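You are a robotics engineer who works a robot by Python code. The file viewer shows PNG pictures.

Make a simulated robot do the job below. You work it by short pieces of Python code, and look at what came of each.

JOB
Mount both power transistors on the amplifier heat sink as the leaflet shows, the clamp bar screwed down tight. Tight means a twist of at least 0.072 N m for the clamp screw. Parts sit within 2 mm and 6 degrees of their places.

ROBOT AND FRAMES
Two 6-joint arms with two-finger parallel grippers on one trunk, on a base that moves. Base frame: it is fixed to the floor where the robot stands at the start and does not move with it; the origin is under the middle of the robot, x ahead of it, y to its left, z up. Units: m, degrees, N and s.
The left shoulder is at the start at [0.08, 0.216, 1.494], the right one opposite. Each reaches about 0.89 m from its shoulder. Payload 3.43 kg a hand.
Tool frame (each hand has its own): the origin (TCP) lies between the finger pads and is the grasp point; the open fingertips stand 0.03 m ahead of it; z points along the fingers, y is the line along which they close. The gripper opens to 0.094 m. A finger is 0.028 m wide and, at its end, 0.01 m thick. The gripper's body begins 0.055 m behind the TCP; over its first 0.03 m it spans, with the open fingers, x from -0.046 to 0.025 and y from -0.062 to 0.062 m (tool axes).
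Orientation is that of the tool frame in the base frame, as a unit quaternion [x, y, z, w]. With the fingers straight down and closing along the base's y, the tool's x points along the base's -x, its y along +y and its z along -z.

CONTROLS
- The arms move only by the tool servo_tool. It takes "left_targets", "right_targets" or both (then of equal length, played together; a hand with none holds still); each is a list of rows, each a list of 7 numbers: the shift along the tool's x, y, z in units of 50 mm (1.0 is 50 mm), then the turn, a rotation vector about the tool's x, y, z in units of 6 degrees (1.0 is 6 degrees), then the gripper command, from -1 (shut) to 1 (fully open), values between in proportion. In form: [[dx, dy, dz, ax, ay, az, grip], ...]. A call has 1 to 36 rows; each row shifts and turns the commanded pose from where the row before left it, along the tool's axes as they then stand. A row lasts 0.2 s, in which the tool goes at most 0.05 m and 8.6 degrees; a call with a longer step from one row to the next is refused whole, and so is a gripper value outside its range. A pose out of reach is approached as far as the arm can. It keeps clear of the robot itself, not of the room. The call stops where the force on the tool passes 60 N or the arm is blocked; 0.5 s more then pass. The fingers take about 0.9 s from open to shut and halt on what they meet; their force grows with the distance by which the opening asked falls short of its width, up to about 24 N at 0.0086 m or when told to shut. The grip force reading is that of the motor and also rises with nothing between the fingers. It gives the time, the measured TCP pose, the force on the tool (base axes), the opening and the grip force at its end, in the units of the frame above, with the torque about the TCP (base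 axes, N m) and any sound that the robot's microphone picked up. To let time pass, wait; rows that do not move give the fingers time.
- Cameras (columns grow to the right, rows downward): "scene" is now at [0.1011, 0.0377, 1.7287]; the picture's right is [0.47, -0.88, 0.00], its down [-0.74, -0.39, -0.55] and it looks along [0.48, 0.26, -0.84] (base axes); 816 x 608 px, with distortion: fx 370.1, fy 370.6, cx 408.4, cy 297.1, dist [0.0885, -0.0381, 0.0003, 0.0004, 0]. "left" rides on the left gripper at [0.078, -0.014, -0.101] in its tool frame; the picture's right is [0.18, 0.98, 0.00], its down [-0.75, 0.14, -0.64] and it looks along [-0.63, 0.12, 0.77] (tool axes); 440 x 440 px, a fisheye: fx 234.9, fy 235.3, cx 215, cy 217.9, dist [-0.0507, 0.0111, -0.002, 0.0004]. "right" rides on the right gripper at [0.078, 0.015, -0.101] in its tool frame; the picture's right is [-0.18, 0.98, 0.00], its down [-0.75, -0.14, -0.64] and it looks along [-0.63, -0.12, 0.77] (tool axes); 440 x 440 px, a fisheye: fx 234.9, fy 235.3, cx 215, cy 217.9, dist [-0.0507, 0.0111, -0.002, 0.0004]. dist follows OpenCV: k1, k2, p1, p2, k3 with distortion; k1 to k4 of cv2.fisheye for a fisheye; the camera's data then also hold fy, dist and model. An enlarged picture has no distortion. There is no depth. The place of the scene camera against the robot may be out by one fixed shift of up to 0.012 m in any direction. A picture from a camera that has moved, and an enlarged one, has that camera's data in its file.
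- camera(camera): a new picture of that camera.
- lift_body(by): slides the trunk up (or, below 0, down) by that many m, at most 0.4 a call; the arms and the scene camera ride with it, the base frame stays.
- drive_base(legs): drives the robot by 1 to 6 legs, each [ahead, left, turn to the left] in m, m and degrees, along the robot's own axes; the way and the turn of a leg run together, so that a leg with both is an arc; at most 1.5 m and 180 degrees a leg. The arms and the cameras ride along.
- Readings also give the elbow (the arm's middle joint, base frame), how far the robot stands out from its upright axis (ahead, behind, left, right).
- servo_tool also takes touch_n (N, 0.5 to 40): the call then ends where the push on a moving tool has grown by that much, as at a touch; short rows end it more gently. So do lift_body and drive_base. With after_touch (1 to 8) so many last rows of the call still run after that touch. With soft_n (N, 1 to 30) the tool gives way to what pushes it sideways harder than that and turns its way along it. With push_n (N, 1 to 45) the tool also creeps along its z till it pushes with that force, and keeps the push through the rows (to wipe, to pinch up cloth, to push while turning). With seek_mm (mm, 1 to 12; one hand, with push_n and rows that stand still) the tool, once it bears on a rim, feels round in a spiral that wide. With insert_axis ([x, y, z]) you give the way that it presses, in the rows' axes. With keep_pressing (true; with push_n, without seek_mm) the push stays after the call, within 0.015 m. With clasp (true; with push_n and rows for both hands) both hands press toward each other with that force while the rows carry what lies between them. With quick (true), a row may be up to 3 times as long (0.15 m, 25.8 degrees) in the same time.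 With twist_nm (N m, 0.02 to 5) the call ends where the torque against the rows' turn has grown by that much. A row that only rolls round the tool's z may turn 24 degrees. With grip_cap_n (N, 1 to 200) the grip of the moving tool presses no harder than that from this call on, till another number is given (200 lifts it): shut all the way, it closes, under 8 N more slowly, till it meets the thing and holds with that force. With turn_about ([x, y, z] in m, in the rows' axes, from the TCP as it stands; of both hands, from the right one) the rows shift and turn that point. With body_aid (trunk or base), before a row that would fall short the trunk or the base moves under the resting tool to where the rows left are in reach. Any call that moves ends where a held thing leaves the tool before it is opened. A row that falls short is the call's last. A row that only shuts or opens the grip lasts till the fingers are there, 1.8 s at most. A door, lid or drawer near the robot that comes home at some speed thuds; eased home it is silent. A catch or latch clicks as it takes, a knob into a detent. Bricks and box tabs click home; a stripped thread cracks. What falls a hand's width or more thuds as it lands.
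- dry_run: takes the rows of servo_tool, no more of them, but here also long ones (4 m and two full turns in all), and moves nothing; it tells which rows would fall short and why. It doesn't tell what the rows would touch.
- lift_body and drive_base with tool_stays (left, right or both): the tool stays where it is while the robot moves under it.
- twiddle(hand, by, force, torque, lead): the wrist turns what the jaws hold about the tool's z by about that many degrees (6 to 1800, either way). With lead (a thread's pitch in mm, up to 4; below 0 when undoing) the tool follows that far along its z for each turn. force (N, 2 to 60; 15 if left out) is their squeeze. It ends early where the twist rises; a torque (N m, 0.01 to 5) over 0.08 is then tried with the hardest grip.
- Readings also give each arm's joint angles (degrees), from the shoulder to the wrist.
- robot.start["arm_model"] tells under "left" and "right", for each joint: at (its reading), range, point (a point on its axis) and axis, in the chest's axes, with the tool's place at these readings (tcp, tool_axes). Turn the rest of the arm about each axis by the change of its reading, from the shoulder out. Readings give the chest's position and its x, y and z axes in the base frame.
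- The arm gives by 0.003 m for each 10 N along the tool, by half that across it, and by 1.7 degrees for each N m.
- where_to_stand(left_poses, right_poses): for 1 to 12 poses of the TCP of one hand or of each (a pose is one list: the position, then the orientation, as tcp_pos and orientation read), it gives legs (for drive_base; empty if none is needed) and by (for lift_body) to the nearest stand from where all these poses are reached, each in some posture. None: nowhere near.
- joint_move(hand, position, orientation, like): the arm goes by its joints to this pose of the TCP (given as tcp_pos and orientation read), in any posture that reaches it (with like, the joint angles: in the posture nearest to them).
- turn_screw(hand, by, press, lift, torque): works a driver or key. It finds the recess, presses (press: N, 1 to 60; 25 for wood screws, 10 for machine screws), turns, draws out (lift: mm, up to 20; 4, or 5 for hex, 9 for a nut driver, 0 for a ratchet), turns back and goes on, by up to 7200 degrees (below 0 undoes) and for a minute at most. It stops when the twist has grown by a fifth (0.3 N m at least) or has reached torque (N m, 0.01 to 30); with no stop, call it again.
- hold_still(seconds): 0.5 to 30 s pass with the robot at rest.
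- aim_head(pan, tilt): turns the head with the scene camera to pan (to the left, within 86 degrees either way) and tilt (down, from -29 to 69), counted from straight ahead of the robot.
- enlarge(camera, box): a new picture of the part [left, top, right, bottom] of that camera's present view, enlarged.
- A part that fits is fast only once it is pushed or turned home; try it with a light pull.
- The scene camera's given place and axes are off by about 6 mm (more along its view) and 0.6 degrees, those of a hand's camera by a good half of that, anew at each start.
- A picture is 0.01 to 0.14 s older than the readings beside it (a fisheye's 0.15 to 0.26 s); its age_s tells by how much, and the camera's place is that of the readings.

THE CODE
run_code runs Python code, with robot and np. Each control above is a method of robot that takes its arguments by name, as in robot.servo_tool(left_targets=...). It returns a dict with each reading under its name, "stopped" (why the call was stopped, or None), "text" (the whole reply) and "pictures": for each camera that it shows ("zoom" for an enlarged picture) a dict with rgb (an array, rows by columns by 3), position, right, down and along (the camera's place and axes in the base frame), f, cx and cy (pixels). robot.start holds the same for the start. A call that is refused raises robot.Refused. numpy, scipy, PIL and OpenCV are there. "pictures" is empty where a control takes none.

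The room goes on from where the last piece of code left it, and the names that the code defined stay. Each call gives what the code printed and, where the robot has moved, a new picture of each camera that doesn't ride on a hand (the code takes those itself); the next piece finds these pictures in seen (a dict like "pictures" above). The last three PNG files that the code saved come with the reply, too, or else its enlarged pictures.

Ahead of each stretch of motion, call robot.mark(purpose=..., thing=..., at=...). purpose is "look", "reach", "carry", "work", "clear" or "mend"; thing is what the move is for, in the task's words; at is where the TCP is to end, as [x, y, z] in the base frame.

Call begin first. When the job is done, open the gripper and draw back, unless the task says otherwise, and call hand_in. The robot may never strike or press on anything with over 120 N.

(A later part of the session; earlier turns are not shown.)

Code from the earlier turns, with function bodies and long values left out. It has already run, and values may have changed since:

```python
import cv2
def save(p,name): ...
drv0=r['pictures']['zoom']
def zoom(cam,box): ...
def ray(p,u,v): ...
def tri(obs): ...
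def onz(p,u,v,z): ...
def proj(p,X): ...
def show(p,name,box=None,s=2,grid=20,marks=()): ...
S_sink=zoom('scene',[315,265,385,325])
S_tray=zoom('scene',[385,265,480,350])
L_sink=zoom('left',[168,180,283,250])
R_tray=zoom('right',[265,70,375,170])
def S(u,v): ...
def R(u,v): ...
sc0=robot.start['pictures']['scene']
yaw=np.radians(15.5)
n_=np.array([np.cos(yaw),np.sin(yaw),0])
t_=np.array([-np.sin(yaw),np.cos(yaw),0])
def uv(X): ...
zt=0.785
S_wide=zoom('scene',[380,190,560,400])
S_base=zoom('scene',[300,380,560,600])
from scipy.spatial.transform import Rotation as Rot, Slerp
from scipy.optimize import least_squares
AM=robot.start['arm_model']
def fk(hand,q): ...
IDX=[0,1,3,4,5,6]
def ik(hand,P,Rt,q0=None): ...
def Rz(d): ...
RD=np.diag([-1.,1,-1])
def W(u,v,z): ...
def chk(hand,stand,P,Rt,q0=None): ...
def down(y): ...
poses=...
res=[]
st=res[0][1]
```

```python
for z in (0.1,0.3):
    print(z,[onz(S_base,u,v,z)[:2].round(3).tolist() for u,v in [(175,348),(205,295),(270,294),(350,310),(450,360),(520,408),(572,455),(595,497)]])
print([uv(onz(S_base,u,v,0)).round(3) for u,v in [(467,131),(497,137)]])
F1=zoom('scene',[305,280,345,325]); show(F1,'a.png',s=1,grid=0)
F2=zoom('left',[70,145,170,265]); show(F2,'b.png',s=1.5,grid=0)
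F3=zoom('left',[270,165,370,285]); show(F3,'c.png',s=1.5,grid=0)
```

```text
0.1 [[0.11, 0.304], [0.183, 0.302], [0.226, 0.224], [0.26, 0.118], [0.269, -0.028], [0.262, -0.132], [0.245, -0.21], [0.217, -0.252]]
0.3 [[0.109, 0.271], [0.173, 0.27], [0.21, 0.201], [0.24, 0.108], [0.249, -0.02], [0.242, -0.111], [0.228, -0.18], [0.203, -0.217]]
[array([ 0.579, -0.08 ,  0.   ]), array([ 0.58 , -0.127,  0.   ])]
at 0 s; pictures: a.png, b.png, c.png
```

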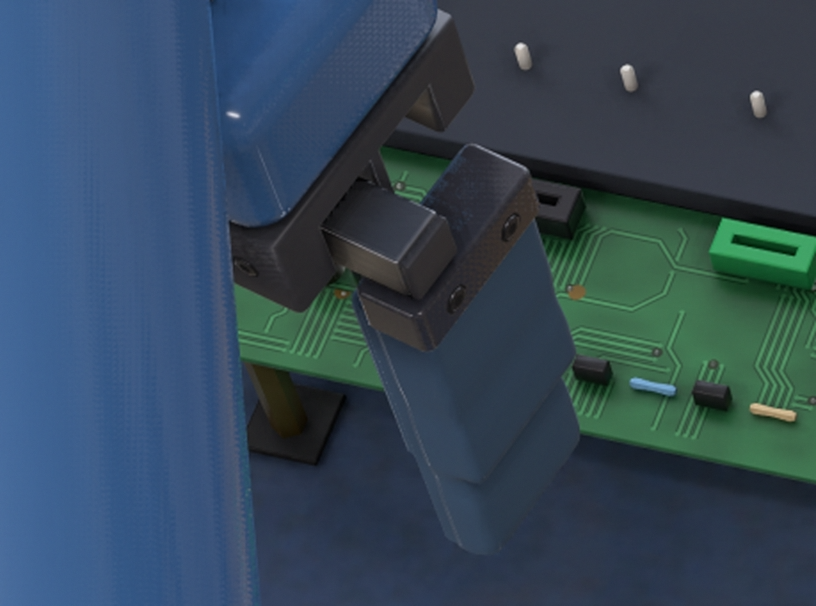

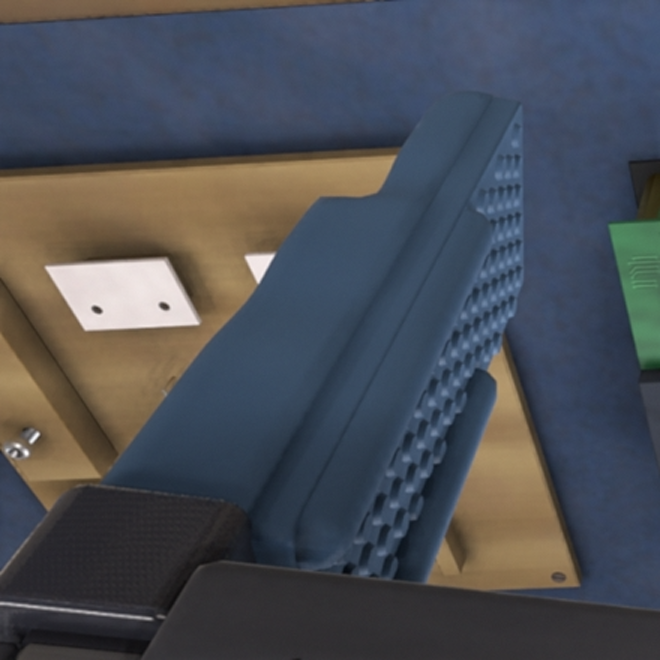

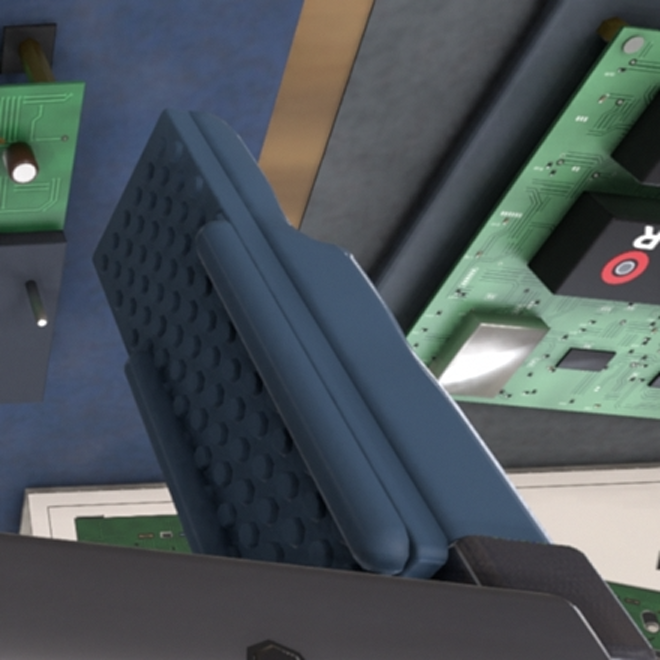

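```python
def nomcam(hand):
    s=-1 if hand=='left' else 1
    r=np.array([-s*0.1834,0.983,0]); a=np.array([-0.6303,-s*0.1177,0.7674]); a/=np.linalg.norm(a); r-=a*(r@a); r/=np.linalg.norm(r); d=np.cross(a,r)
    return np.array([0.0781,s*0.0146,-0.101]),np.c_[r,d,a]
cL,RcL=nomcam('left'); print(RcL)
def projT(p,X,c,Rc):
    d=Rc.T@(np.array(X)-c); return np.array([p['cx']+p['f']*d[0]/d[2],p['cy']+p['f']*d[1]/d[2]])
for p,sy,ob in ((F2,-1,[(521,103),(521,287)]),(F3,1,[(165,109),(93,259)])):
    for sx,o in zip((1,-1),ob):
        u,v=(np.array(o)+.5)/1.5-.5
        d=RcL@np.array([(u-p['cx'])/p['f'],(v-p['cy'])/p['f'],1]); X=cL+d*(0.03-cL[2])/d[2]
        print(projT(p,[sx*.014,sy*.047,.03],cL,RcL),(u,v),X*1000)
```

```text
[[ 0.1835 -0.7544 -0.6303]
 [ 0.983   0.1407  0.1177]
 [-0.0001 -0.6412  0.7674]]
[333.2904  63.3881] (np.float64(347.1666666666667), np.float64(68.5)) [ 13.4307 -44.3534  30.    ]
[335.4655 183.2451] (np.float64(347.1666666666667), np.float64(191.16666666666666)) [-15.6376 -44.486   30.    ]
[77.4714 66.9496] (np.float64(109.83333333333333), np.float64(72.5)) [14.0017 54.4284 30.    ]
[ 32.0787 167.852 ] (np.float64(61.833333333333336), np.float64(172.5)) [-14.0349  54.5918  30.    ]
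at 0 s; pictures: none, as the robot has not moved
```

```python
robot.mark(purpose='reach',thing='insulating pad',at=[0.56,0.285,0.90])
r=robot.drive_base(legs=[[0.230,0.059,45.5]]); print(r['text'])
if r['stopped'] is None:
    r=robot.lift_body(by=-0.12); 
    r=robot.aim_head(pan=-22,tilt=60); print(r['text'])
last=r
```

```text
time: 3.0
left_tcp_pos: [0.1611, 0.7346, 1.036]
left_orientation: [-0.382, 0.924, 0.0, 0.0]
left_wrist_force: [0.7, 0.6, -0.5]
left_moment: [0.0, 0.02, 0.03]
left_gripper_width: 0.094
left_grip_force: 0.0
left_joint angles: [35.0, 8.3, 0.0, 106.4, 0.0, -114.7, -35.0]
left_elbow: [0.1048, 0.4332, 1.1404]
right_tcp_pos: [0.5612, 0.5591, 1.1132]
right_orientation: [-0.382, 0.924, 0.0, 0.0]
right_wrist_force: [0.2, -0.3, -0.6]
right_moment: [0.02, -0.04, 0.02]
right_gripper_width: 0.0939
right_grip_force: 0.0
right_joint angles: [-27.4, 35.3, 0.0, 79.3, 0.0, -114.7, 27.4]
right_elbow: [0.4661, 0.2699, 1.2206]
trunk travel left (down, up): [-0.826, 0.014]
robot x, y, heading: [0.1863, 0.1397, 44.9]
stands out: [0.615, 0.398, 0.502, 0.38]
chest position: [0.186, 0.1381, 1.4951]
chest axes: [[0.7087, 0.7055, 0.0005], [-0.7055, 0.7087, 0.0005], [0.0, -0.0007, 1.0]]
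head pan, tilt: [27.9, 56.8]
time: 6.5
left_tcp_pos: [0.1614, 0.7334, 0.9149]
left_orientation: [-0.382, 0.924, 0.0, 0.0]
left_wrist_force: [-0.2, 0.0, -0.6]
left_moment: [0.01, 0.0, 0.01]
left_gripper_width: 0.094
left_grip_force: 0.1
left_joint angles: [35.0, 8.3, 0.0, 106.4, 0.0, -114.6, -35.0]
left_elbow: [0.1055, 0.4346, 1.0191]
right_tcp_pos: [0.5622, 0.5612, 0.9927]
right_orientation: [-0.38, 0.925, 0.0, 0.0]
right_wrist_force: [0.8, -0.5, 0.4]
right_moment: [0.0, 0.04, 0.04]
right_gripper_width: 0.0939
right_grip_force: 0.0
right_joint angles: [-27.4, 35.2, 0.0, 79.3, 0.0, -114.5, 27.4]
right_elbow: [0.4703, 0.2686, 1.0993]
trunk travel left (down, up): [-0.706, 0.134]
robot x, y, heading: [0.1863, 0.1398, 44.8]
stands out: [0.616, 0.398, 0.503, 0.38]
chest position: [0.1861, 0.1389, 1.3746]
chest axes: [[0.709, 0.7052, -0.0002], [-0.7052, 0.709, -0.0001], [0.0001, 0.0002, 1.0]]
head pan, tilt: [-22.0, 59.9]
at 7 s; pictures: scene
```

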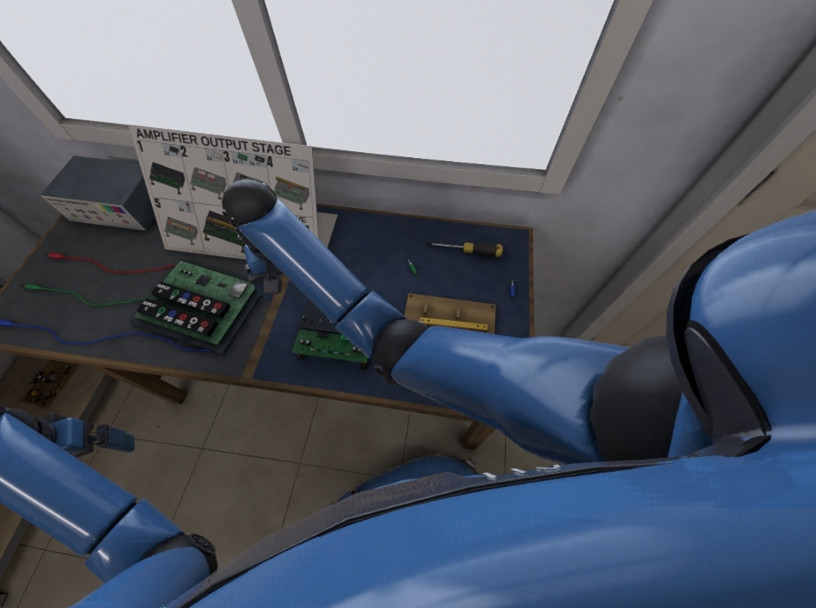

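```python
from scipy.interpolate import CubicSpline, PchipInterpolator
sc1=seen['scene']
R1=robot.camera(camera='right')['pictures']['right']; show(R1,'a.png',s=2,grid=40)
print([uv(onz(sc0,u,v,0)).round(2) for u,v in [(510,335),(580,370),(740,405)]])
def pose(r,hand): return np.array(r[hand+'_tcp_pos'],float),Rot.from_quat(r[hand+'_orientation']).as_matrix()
def gcmd(w): return float(np.clip(w/0.094*2-1,-1,1))
def path(P0,R0,wps,N,ease=True):
    # wps: list of (P,R); smooth curve through them; returns N poses
    Ps=np.array([P0]+[w[0] for w in wps]); Rs=Rot.from_matrix(np.array([R0]+[w[1] for w in wps]))
    seg=np.maximum(np.linalg.norm(np.diff(Ps,axis=0),axis=1)/0.05,np.degrees((Rs[1:]*Rs[:-1].inv()).magnitude())/8.6)+1e-6
    s=np.r_[0,np.cumsum(seg)]/seg.sum()
    cs=PchipInterpolator(s,Ps); sl=Slerp(s,Rs)
    k=np.arange(N)+.5
    vel=np.minimum(1,np.minimum(k,N-k)/2.5) if ease else np.ones(N)
    tt=np.clip(np.cumsum(vel)/vel.sum(),0,1)
    return [(cs(x),sl(x).as_matrix()) for x in tt]
def rows(P0,R0,ps,g):
    out=[]; P,Rm=P0,R0
    gs=[g]*len(ps) if np.isscalar(g) else g
    for (P1,R1_),gg in zip(ps,gs):
        out.append([*map(float,Rm.T@(P1-P)/0.05),*map(float,np.degrees(Rot.from_matrix(Rm.T@R1_).as_rotvec())/6),float(gg)]); P,Rm=P1,R1_
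    return out
def okrows(rw,vm=0.92): 
    a=np.array(rw); return np.linalg.norm(a[:,:3],axis=1).max()<=vm and np.linalg.norm(a[:,3:6],axis=1).max()*6<=8.3
def plan(hand,wps,g,N=None,vm=0.92,r=None):
    P0,R0=pose(r or last,hand)
    if N is None:
        N=2
        while not okrows(rows(P0,R0,path(P0,R0,wps,N),0),vm): N+=1
    return rows(P0,R0,path(P0,R0,wps,N),g)
sh=W(.39,-.06,0)
def rp(a,rr,z): return sh+W(rr*np.cos(np.radians(a)),rr*np.sin(np.radians(a)),z)
wR=[(rp(35,.54,.98),down(0)),(rp(12,.53,.97),down(-30)),(rp(-12,.52,.955),down(-60)),(rp(-35,.52,.94),down(-90))]
wL=[(W(.52,.40,.925),down(14)),(W(.618,.125,.885),down(0))]
rR=plan('right',wR,1); N=len(rR); rL=plan('left',wL,gcmd(.058),N=N); print(N,okrows(rL))
print(robot.dry_run(left_targets=rL,right_targets=rR)['text'])
```

```text
[array([ 1.1 , -0.31,  0.  ]), array([ 0.98, -0.65,  0.  ]), array([ 0.97, -1.33,  0.  ])]
22 True
left hand would fall short: row 3, 5, 8 (row 3: joint 5 at its end (1 is at the shoulder); short by 0.021 m and 1.0 degrees; the last pose is in reach with the trunk moved by 0.1 m; with body_aid the robot looks for a place from which the rows are in reach)
at 7 s; pictures: scene, a.png
```

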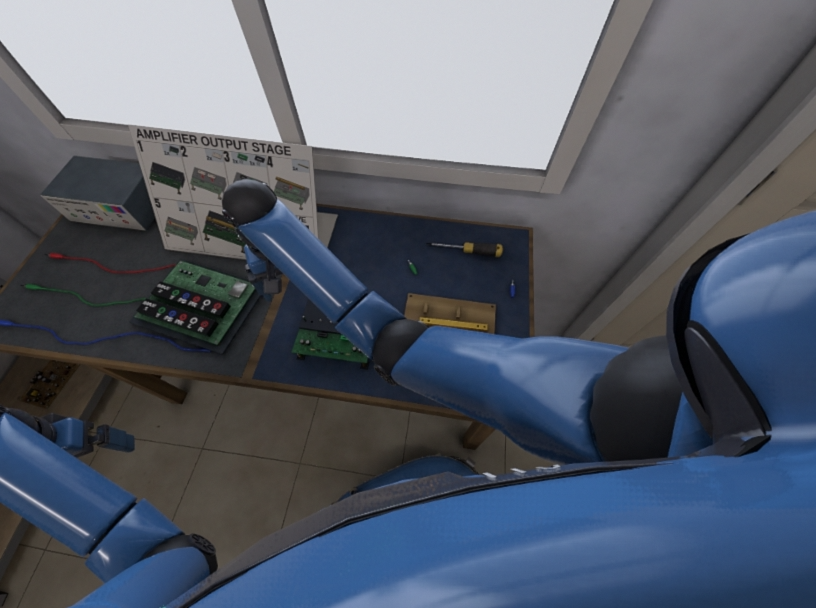

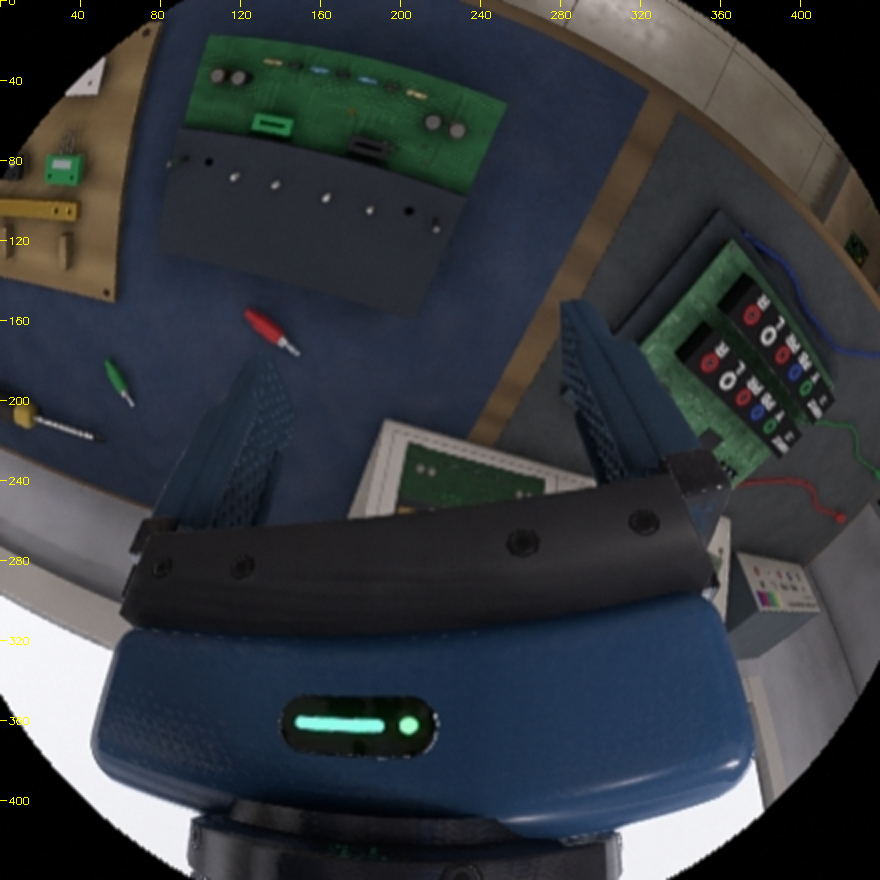

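```python
R1_sink=zoom('right',[85,50,240,130]); R1_f1=zoom('right',[115,160,165,240]); R1_f2=zoom('right',[265,140,315,220])
shL=W(.18,.31,0)
def lp(a,rr,z): return shL+W(rr*np.cos(np.radians(a)),rr*np.sin(np.radians(a)),z)
wL=[(lp(45,.415,.912),down(22)),(lp(22,.425,.912),down(14)),(lp(-2,.435,.91),down(6)),(W(.618,.125,.885),down(0))]
rL=plan('left',wL,gcmd(.058),N=N); print(okrows(rL))
d=robot.dry_run(left_targets=rL,right_targets=rR); print(d['text'])
if 'short' not in d['text']:
    robot.mark(purpose='reach',thing='insulating pad',at=W(.618,.125,.885).tolist())
    last=robot.servo_tool(left_targets=rL,right_targets=rR); print(last['text'])
    L1=robot.camera(camera='left')['pictures']['left']; show(L1,'a.png',s=2,grid=40)
show(R1_sink,'b.png',s=2,grid=40)
```

```text
True
every row is in reach
time: 11.4
left_tcp_pos: [0.5601, 0.2862, 0.8859]
left_orientation: [-0.136, 0.991, -0.001, -0.001]
left_wrist_force: [0.4, 0.0, -0.3]
left_moment: [-0.01, 0.01, 0.0]
left_gripper_width: 0.0579
left_grip_force: 0.1
left_joint angles: [-52.3, 19.6, 0.0, 85.2, 0.1, -104.8, 23.1]
left_elbow: [0.2434, 0.3263, 1.0463]
right_tcp_pos: [0.884, -0.128, 0.9417]
right_orientation: [0.602, 0.798, 0.001, -0.002]
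right_wrist_force: [0.6, -0.2, 0.0]
right_moment: [-0.04, -0.02, 0.0]
right_gripper_width: 0.0939
right_grip_force: 0.1
right_joint angles: [64.1, 28.6, 0.0, 81.1, 0.1, -110.0, 54.9]
right_elbow: [0.5888, -0.0261, 1.0773]
left joints allow a turn about the tool's z of: [190.0, -150.0]
right joints allow a turn about the tool's z of: [110.0, -220.0]
trunk travel left (down, up): [-0.706, 0.134]
robot x, y, heading: [0.1863, 0.1398, 44.9]
stands out: [0.423, 0.398, 0.352, 0.732]
chest position: [0.1864, 0.1387, 1.3746]
chest axes: [[0.7089, 0.7053, -0.0002], [-0.7053, 0.7089, 0.0001], [0.0003, 0.0001, 1.0]]
head pan, tilt: [-22.0, 59.9]
at 11 s; pictures: scene, a.png, b.png
```

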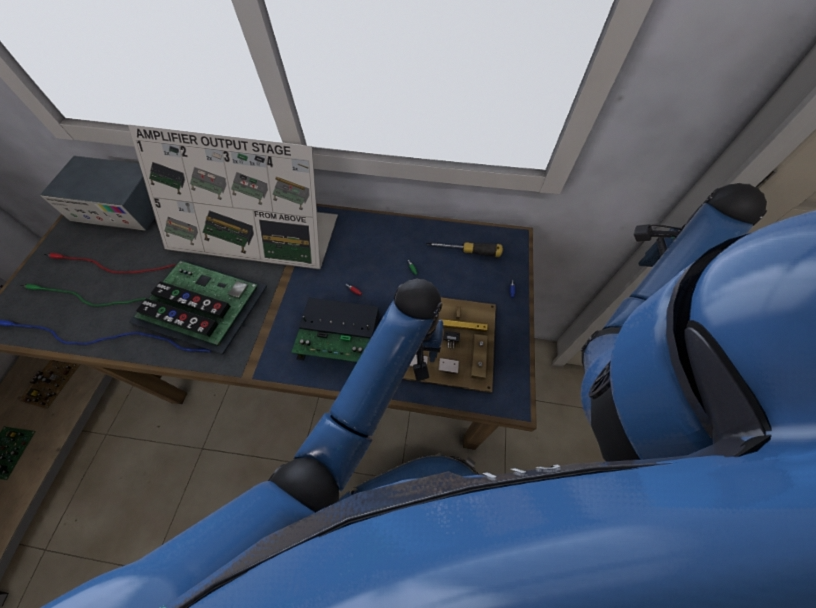

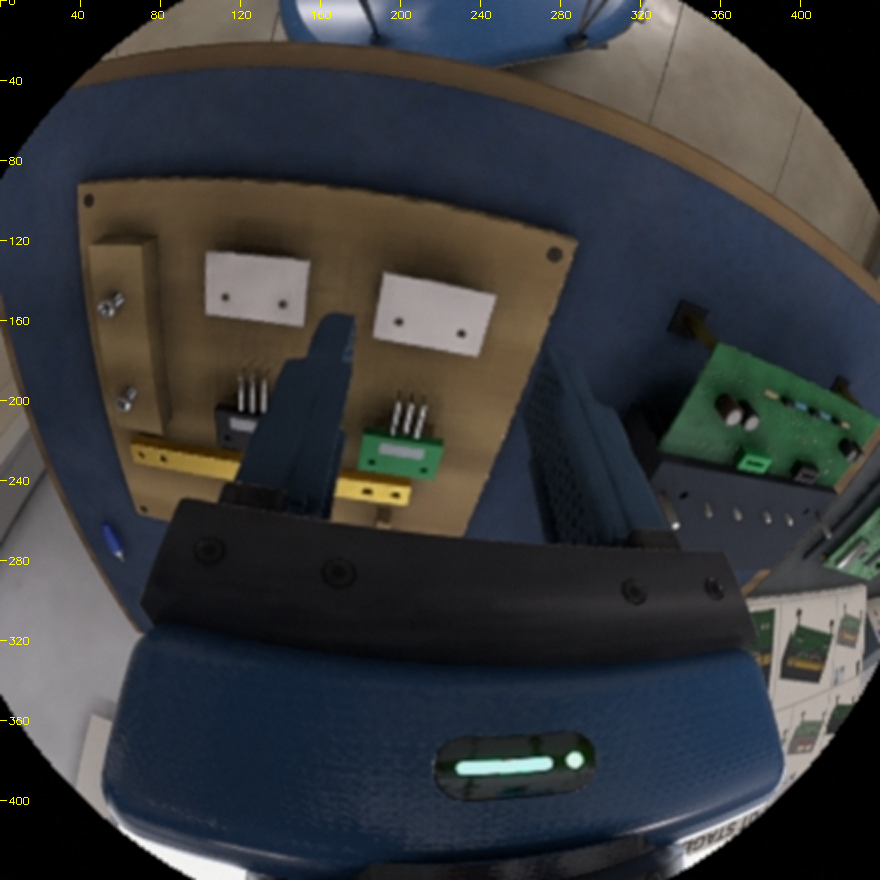

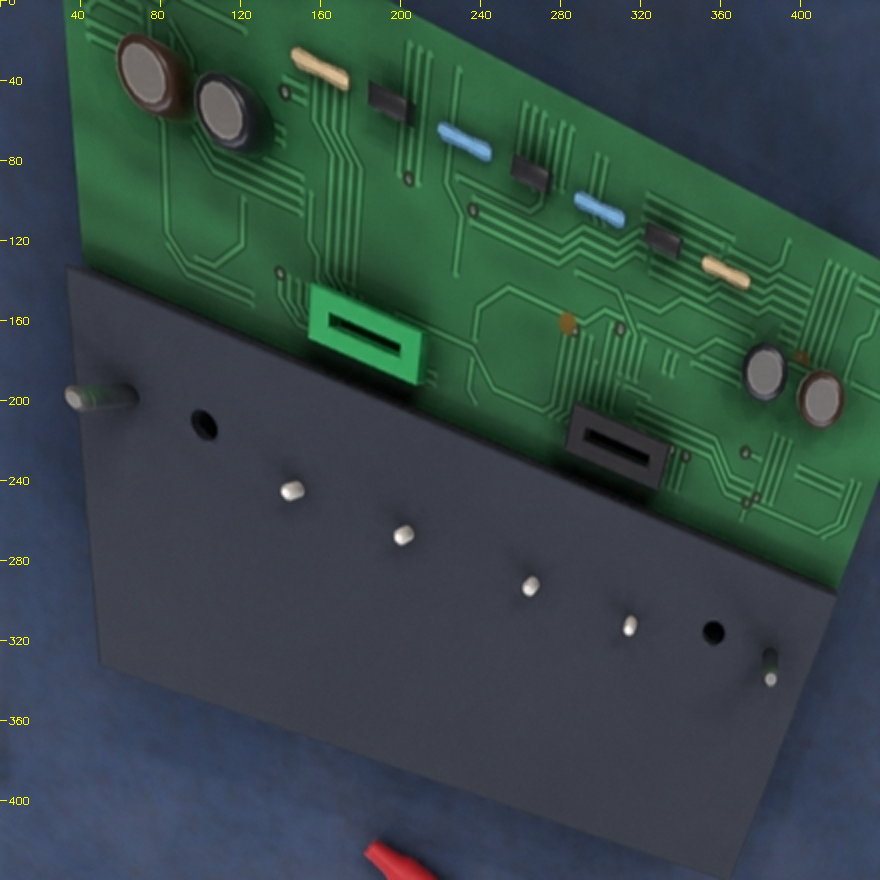

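```python
r1=last
L1_padA=zoom('left',[165,120,290,245]); L1_padB=zoom('left',[35,85,165,240]); L1_sink=zoom('left',[320,170,435,285])
show(L1_padA,'a.png',s=2,grid=40); show(L1_padB,'b.png',s=2,grid=40); show(L1_sink,'c.png',s=2,grid=40)
```

```text
at 11 s; pictures: a.png, b.png, c.png
```

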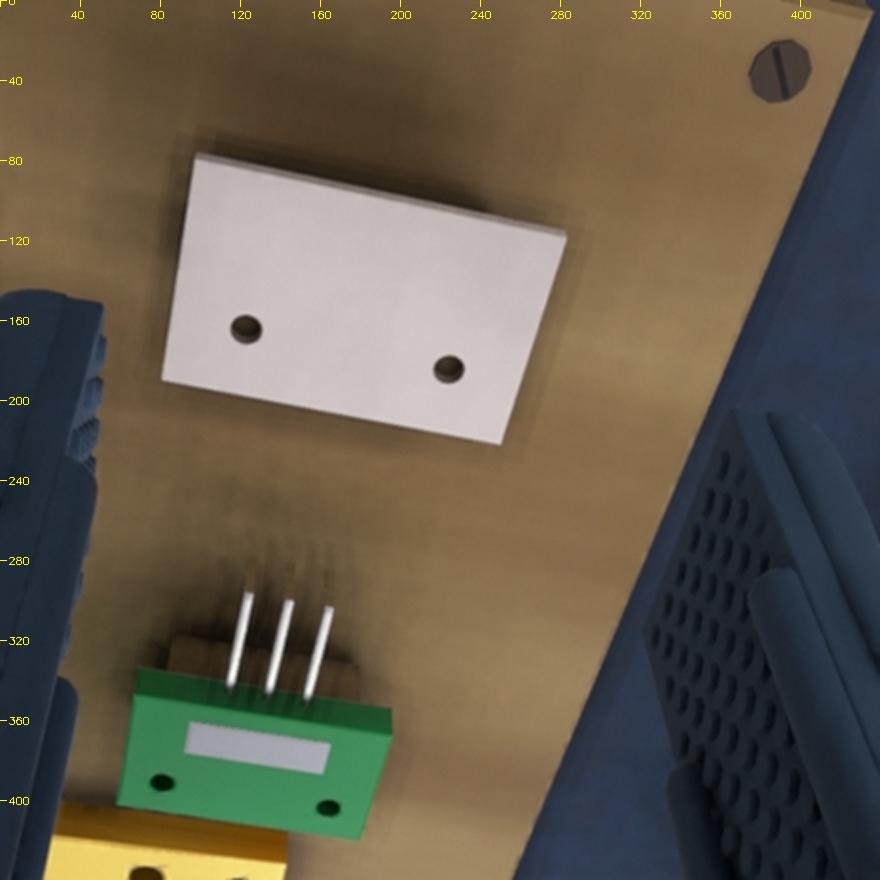

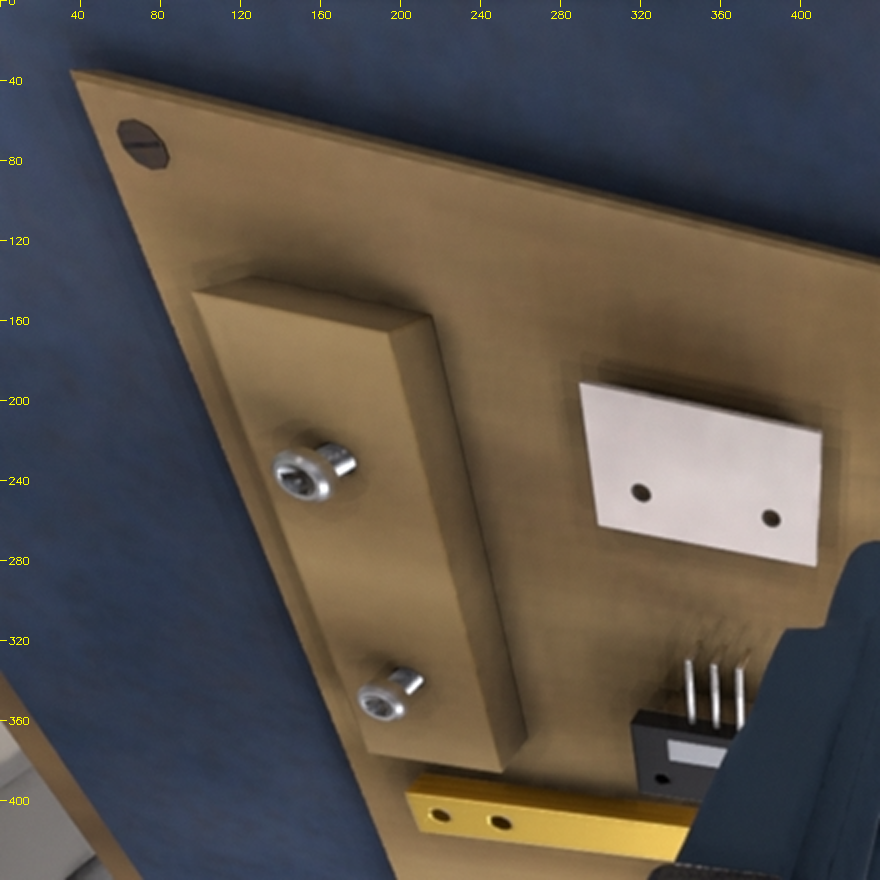

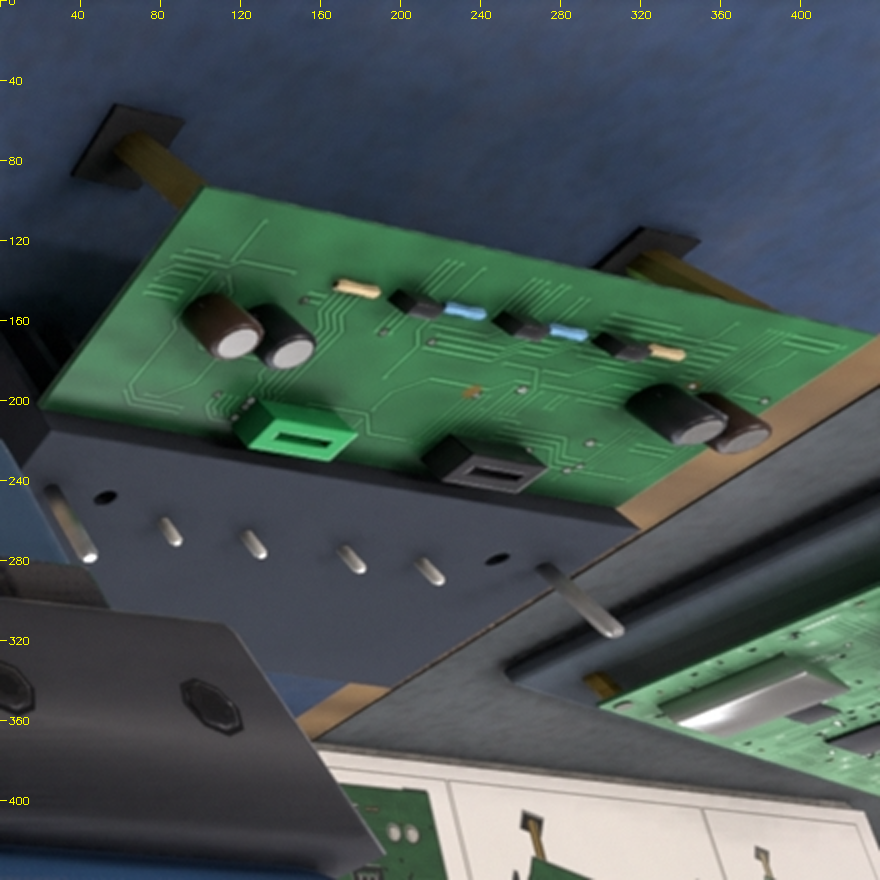

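```python
S1_sink=zoom('scene',[288,292,384,366]); S1_tray=zoom('scene',[400,295,505,395]); S1_leaf=zoom('scene',[195,200,320,270])
show(S1_sink,'a.png',s=1.5,grid=50); show(S1_tray,'b.png',s=1.5,grid=50); show(S1_leaf,'c.png',s=1.5,grid=0)
```

```text
at 11 s; pictures: a.png, b.png, c.png
```

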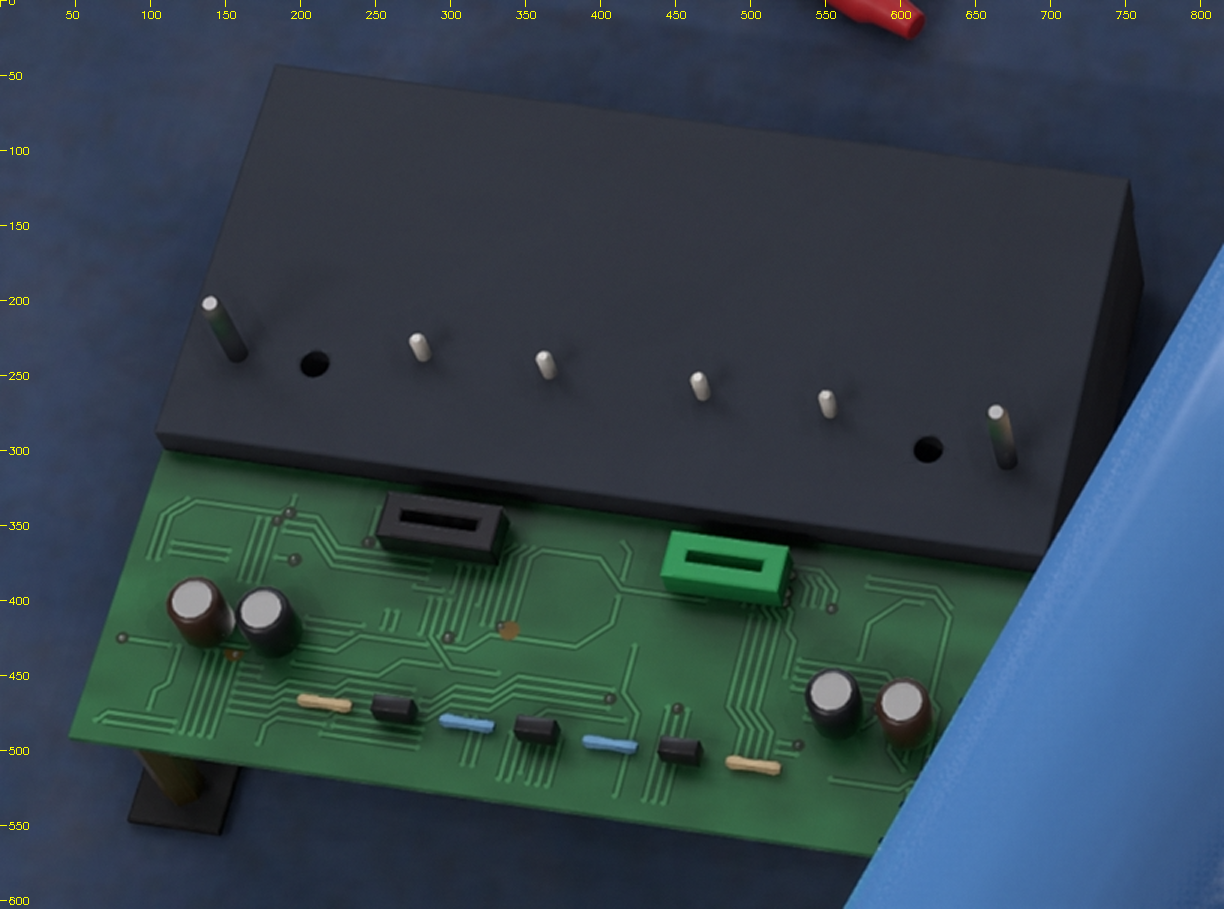

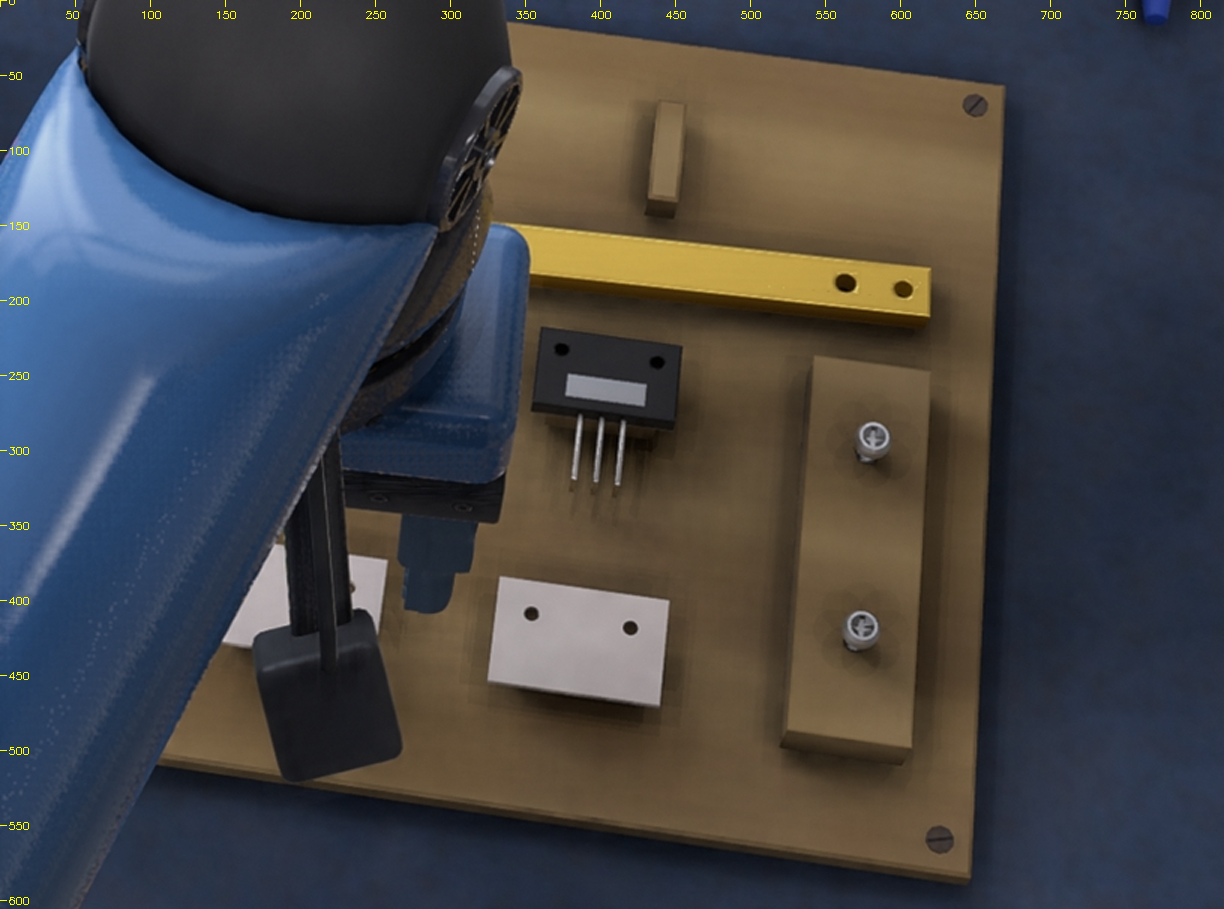

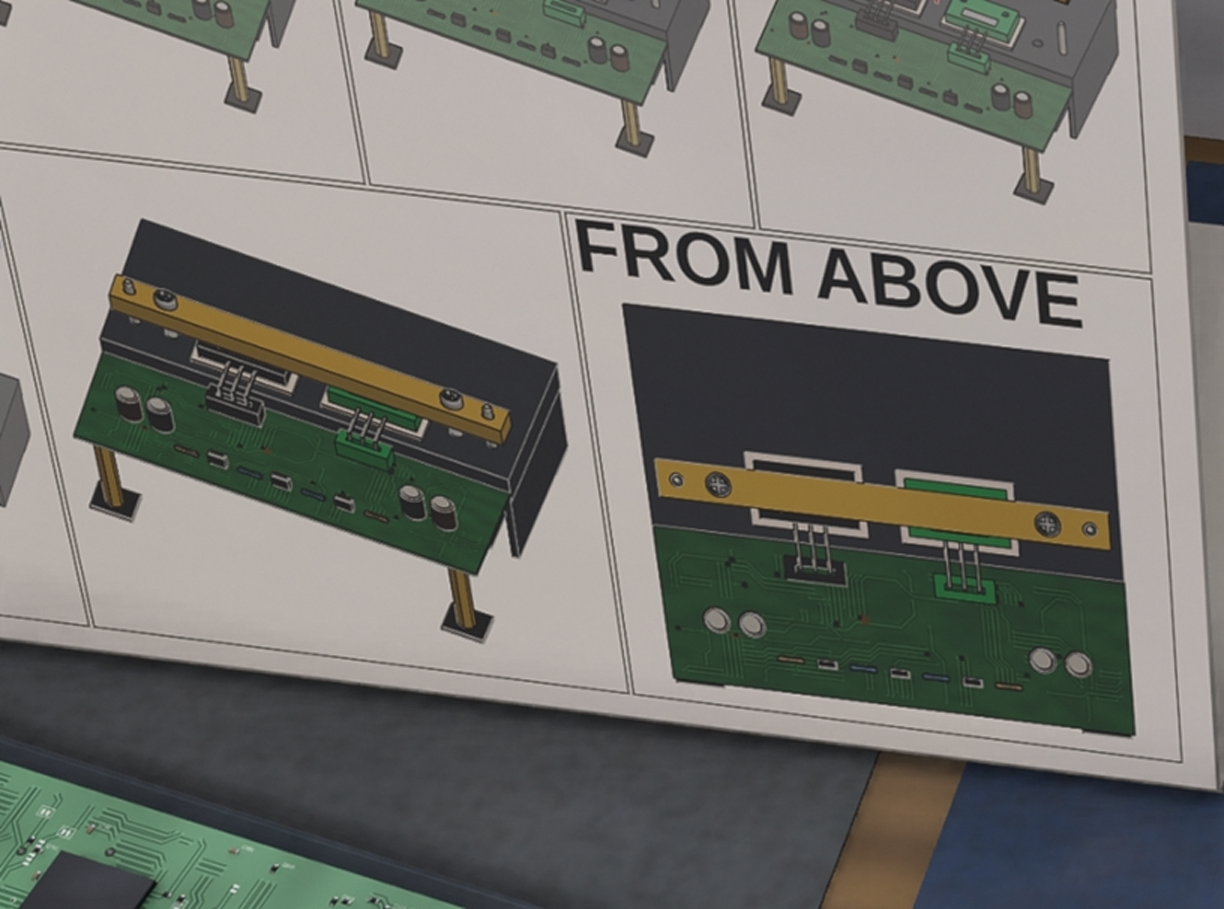

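```python
from scipy import ndimage as ndi
def D(X,Y,s): return ((X+.5)/s-.5,(Y+.5)/s-.5)
def blob(p,u,v,rad,frac=0.5):
    im=p['rgb'].astype(float); R_=int(rad*1.7+3); k=4
    x0=int(round(u))-R_; y0=int(round(v))-R_
    pad=cv2.copyMakeBorder(im,40,40,40,40,cv2.BORDER_REPLICATE)
    w=cv2.resize(pad[y0+40:y0+40+2*R_+1,x0+40:x0+40+2*R_+1],None,fx=k,fy=k,interpolation=cv2.INTER_CUBIC).mean(2)
    yy,xx=np.mgrid[:w.shape[0],:w.shape[1]]; X=(xx+.5)/k-.5+x0; Y=(yy+.5)/k-.5+y0; d=np.hypot(X-u,Y-v)
    c=np.median(w[d<rad*.5]); o=np.median(w[(d>rad*1.25+1)&(d<rad*1.6+2)])
    m=((w-o)/(c-o)>frac)&(d<rad*1.6+2); lab,nn=ndi.label(m); l=np.bincount(lab[d<rad*.6][lab[d<rad*.6]>0]).argmax()
    m=ndi.binary_fill_holes(lab==l)
    return X[m].mean(),Y[m].mean(),np.sqrt(m.sum()/np.pi)/k
OBS=[]; ST={}
def station(name,cam,p,pre=False): ST[name]=dict(cam=cam,pos=np.array(p['position'],float),R=Rot.from_matrix(np.c_[p['right'],p['down'],p['along']]).as_matrix(),pre=pre)
def add(st,p,s,items,frac=0.5):
    for it in items:
        nm,X,Y=it[:3]; u,v=D(X,Y,s); sg=0.7
        if len(it)>3:
            u2,v2,rr=blob(p,u,v,it[3]/s,frac)
            if np.hypot(u2-u,v2-v)>1.5: print('moved',st,nm,round(u2-u,1),round(v2-v,1))
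            u,v=u2,v2; sg=0.35
        OBS.append((st,nm,(u-p['cx'])/p['f'],(v-p['cy'])/p['f'],sg/p['f']))
station('S0','S',S_sink,True); station('L0','L',L_sink,True); station('R0','R',R_tray,True)
station('R1','R',R1_sink); station('L1','L',L1_padA); station('S1','S',S1_sink)
add('S0',S_sink,1.5,[('hR',842,419,13),('postR',907,373),('c4',792,636,18),('c3',725,621,18),('FR',1062,192),('FL',254,31),('NR',945,523),('dot',425,556),('gsFL',590,474),('gsFR',701,493),('gsNL',575,512),('gsNR',688,532)])
add('L0',L_sink,2,[('hR',163,484,11),('hL',710,458,11),('postR',83,553),('postL',800,520),('c4',92,301,18),('c3',158,299,18),('c2',703,271,18),('c1',770,268,18),('FR',90,682),('FL',802,651),('NR',32,425),('NL',840,385),('dot',482,280),('gsFR',249,398),('gsFL',356,392),('gsNR',246,366),('gsNL',354,360)])
add('R1',R1_sink,2,[('hR',204,425,13),('hL',713,633,11),('postR',73,399),('postL',771,679),('c4',143,72,23),('c3',220,110,23),('c2',764,372,20),('c1',822,399,20),('FR',100,662),('NR',66,266),('NL',836,595),('dot',567,323),('gsFR',308,338),('gsFL',420,385),('gsNR',311,282),('gsNL',424,331)])
add('L1',L1_sink,2,[('hR',105,498,9),('hL',497,559,8),('postR',90,557),('c4',237,343,18),('c3',290,352,18),('NL',640,528),('dot',471,392),('gsFR',249,452),('gsFL',331,461),('gsNL',358,434)])
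add('S1',S1_sink,1.5,[('hL',314,363,13),('hR',928,449,13),('postL',209,303),('postR',996,412),('c1',192,599,19),('c2',261,608,19),('c3',831,690,19),('c4',902,699,19),('FL',276,65),('FR',1129,180),('NL',156,432),('dot',510,631),('gsFL',673,531),('gsFR',791,546),('gsNL',661,571),('gsNR',781,587)])
add('S0',S_tray,1.5,[('A1',298,570,6),('A2',387,589,6),('B1',555,624,6),('B2',645.5,643.5,6),('G1',360.5,347,6),('G2',447.5,364.5,6),('K1',610,397.5,6),('K2',698,415,6),('bar1',417,284,8),('bar2',469,293,9),('bar3',887,366,9),('bar4',941,375,8),('tNL',156,690.5,12),('tNR',916,855,12),('tFL',341,89.5,11),('tFR',1034,224,11),
  ('AFL',274,536),('AFR',427,568),('ANL',249,623),('ANR',403,656),('BFL',529,590),('BFR',685,622),('BNL',508,677),('BNR',665,711)],0.35)
add('R0',R_tray,2,[('A1',596,305,6),('A2',508,345,6),('B1',353,414.5,6),('B2',274.5,450.5,6),('G1',592.5,536,6),('G2',514,567.5,6),('K1',374.5,623.5,6),('K2',303,652,6),('bar1',545.5,621.5,7),('bar2',501,639.5,8),('tNL',689.5,103.5,14),('tFL',637,731,9),
  ('AFL',627,323),('AFR',478,389),('ANL',633,220),('ANR',475,292),('BFL',384,430),('BFR',251,490),('BNL',378,339),('BNR',238,403)],0.35)
add('L1',L1_padA,2,[('A1',449,369,15),('A2',246,329,15),('G1',328,808,10),('G2',162,783,10),('tNL',780,71,30),('AFL',501,445),('AFR',161,380),('ANL',568,238),('ANR',196,159)],0.3)
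add('L1',L1_padB,2,[('B1',771,518,9),('B2',641,493,9),('K2',662,779,7),('bar3',501,822,9),('bar4',441,815,8),('tNR',143,144,23),('BFL',817,567),('BFR',598,525),('BNL',823,434),('BNR',580,385)],0.3)
add('S1',S1_tray,1.5,[('B1',531,613,7),('B2',630,628,7),('K1',561,349,7),('K2',657,362,7),('bar3',845,283,10),('bar4',903,289,9),('tNR',939,839,13),('tFR',975,105,12),('BFL',499,576),('BFR',669,600),('BNL',488,680),('BNR',660,705)],0.35)
L1_f1=zoom('left',[150,150,190,230]); L1_f2=zoom('left',[250,165,290,225])
show(L1_f1,'a.png',s=2,grid=40); show(L1_f2,'b.png',s=2,grid=40)
```

```text
moved L1 c3 1.2 1.1
at 11 s; pictures: a.png, b.png
```

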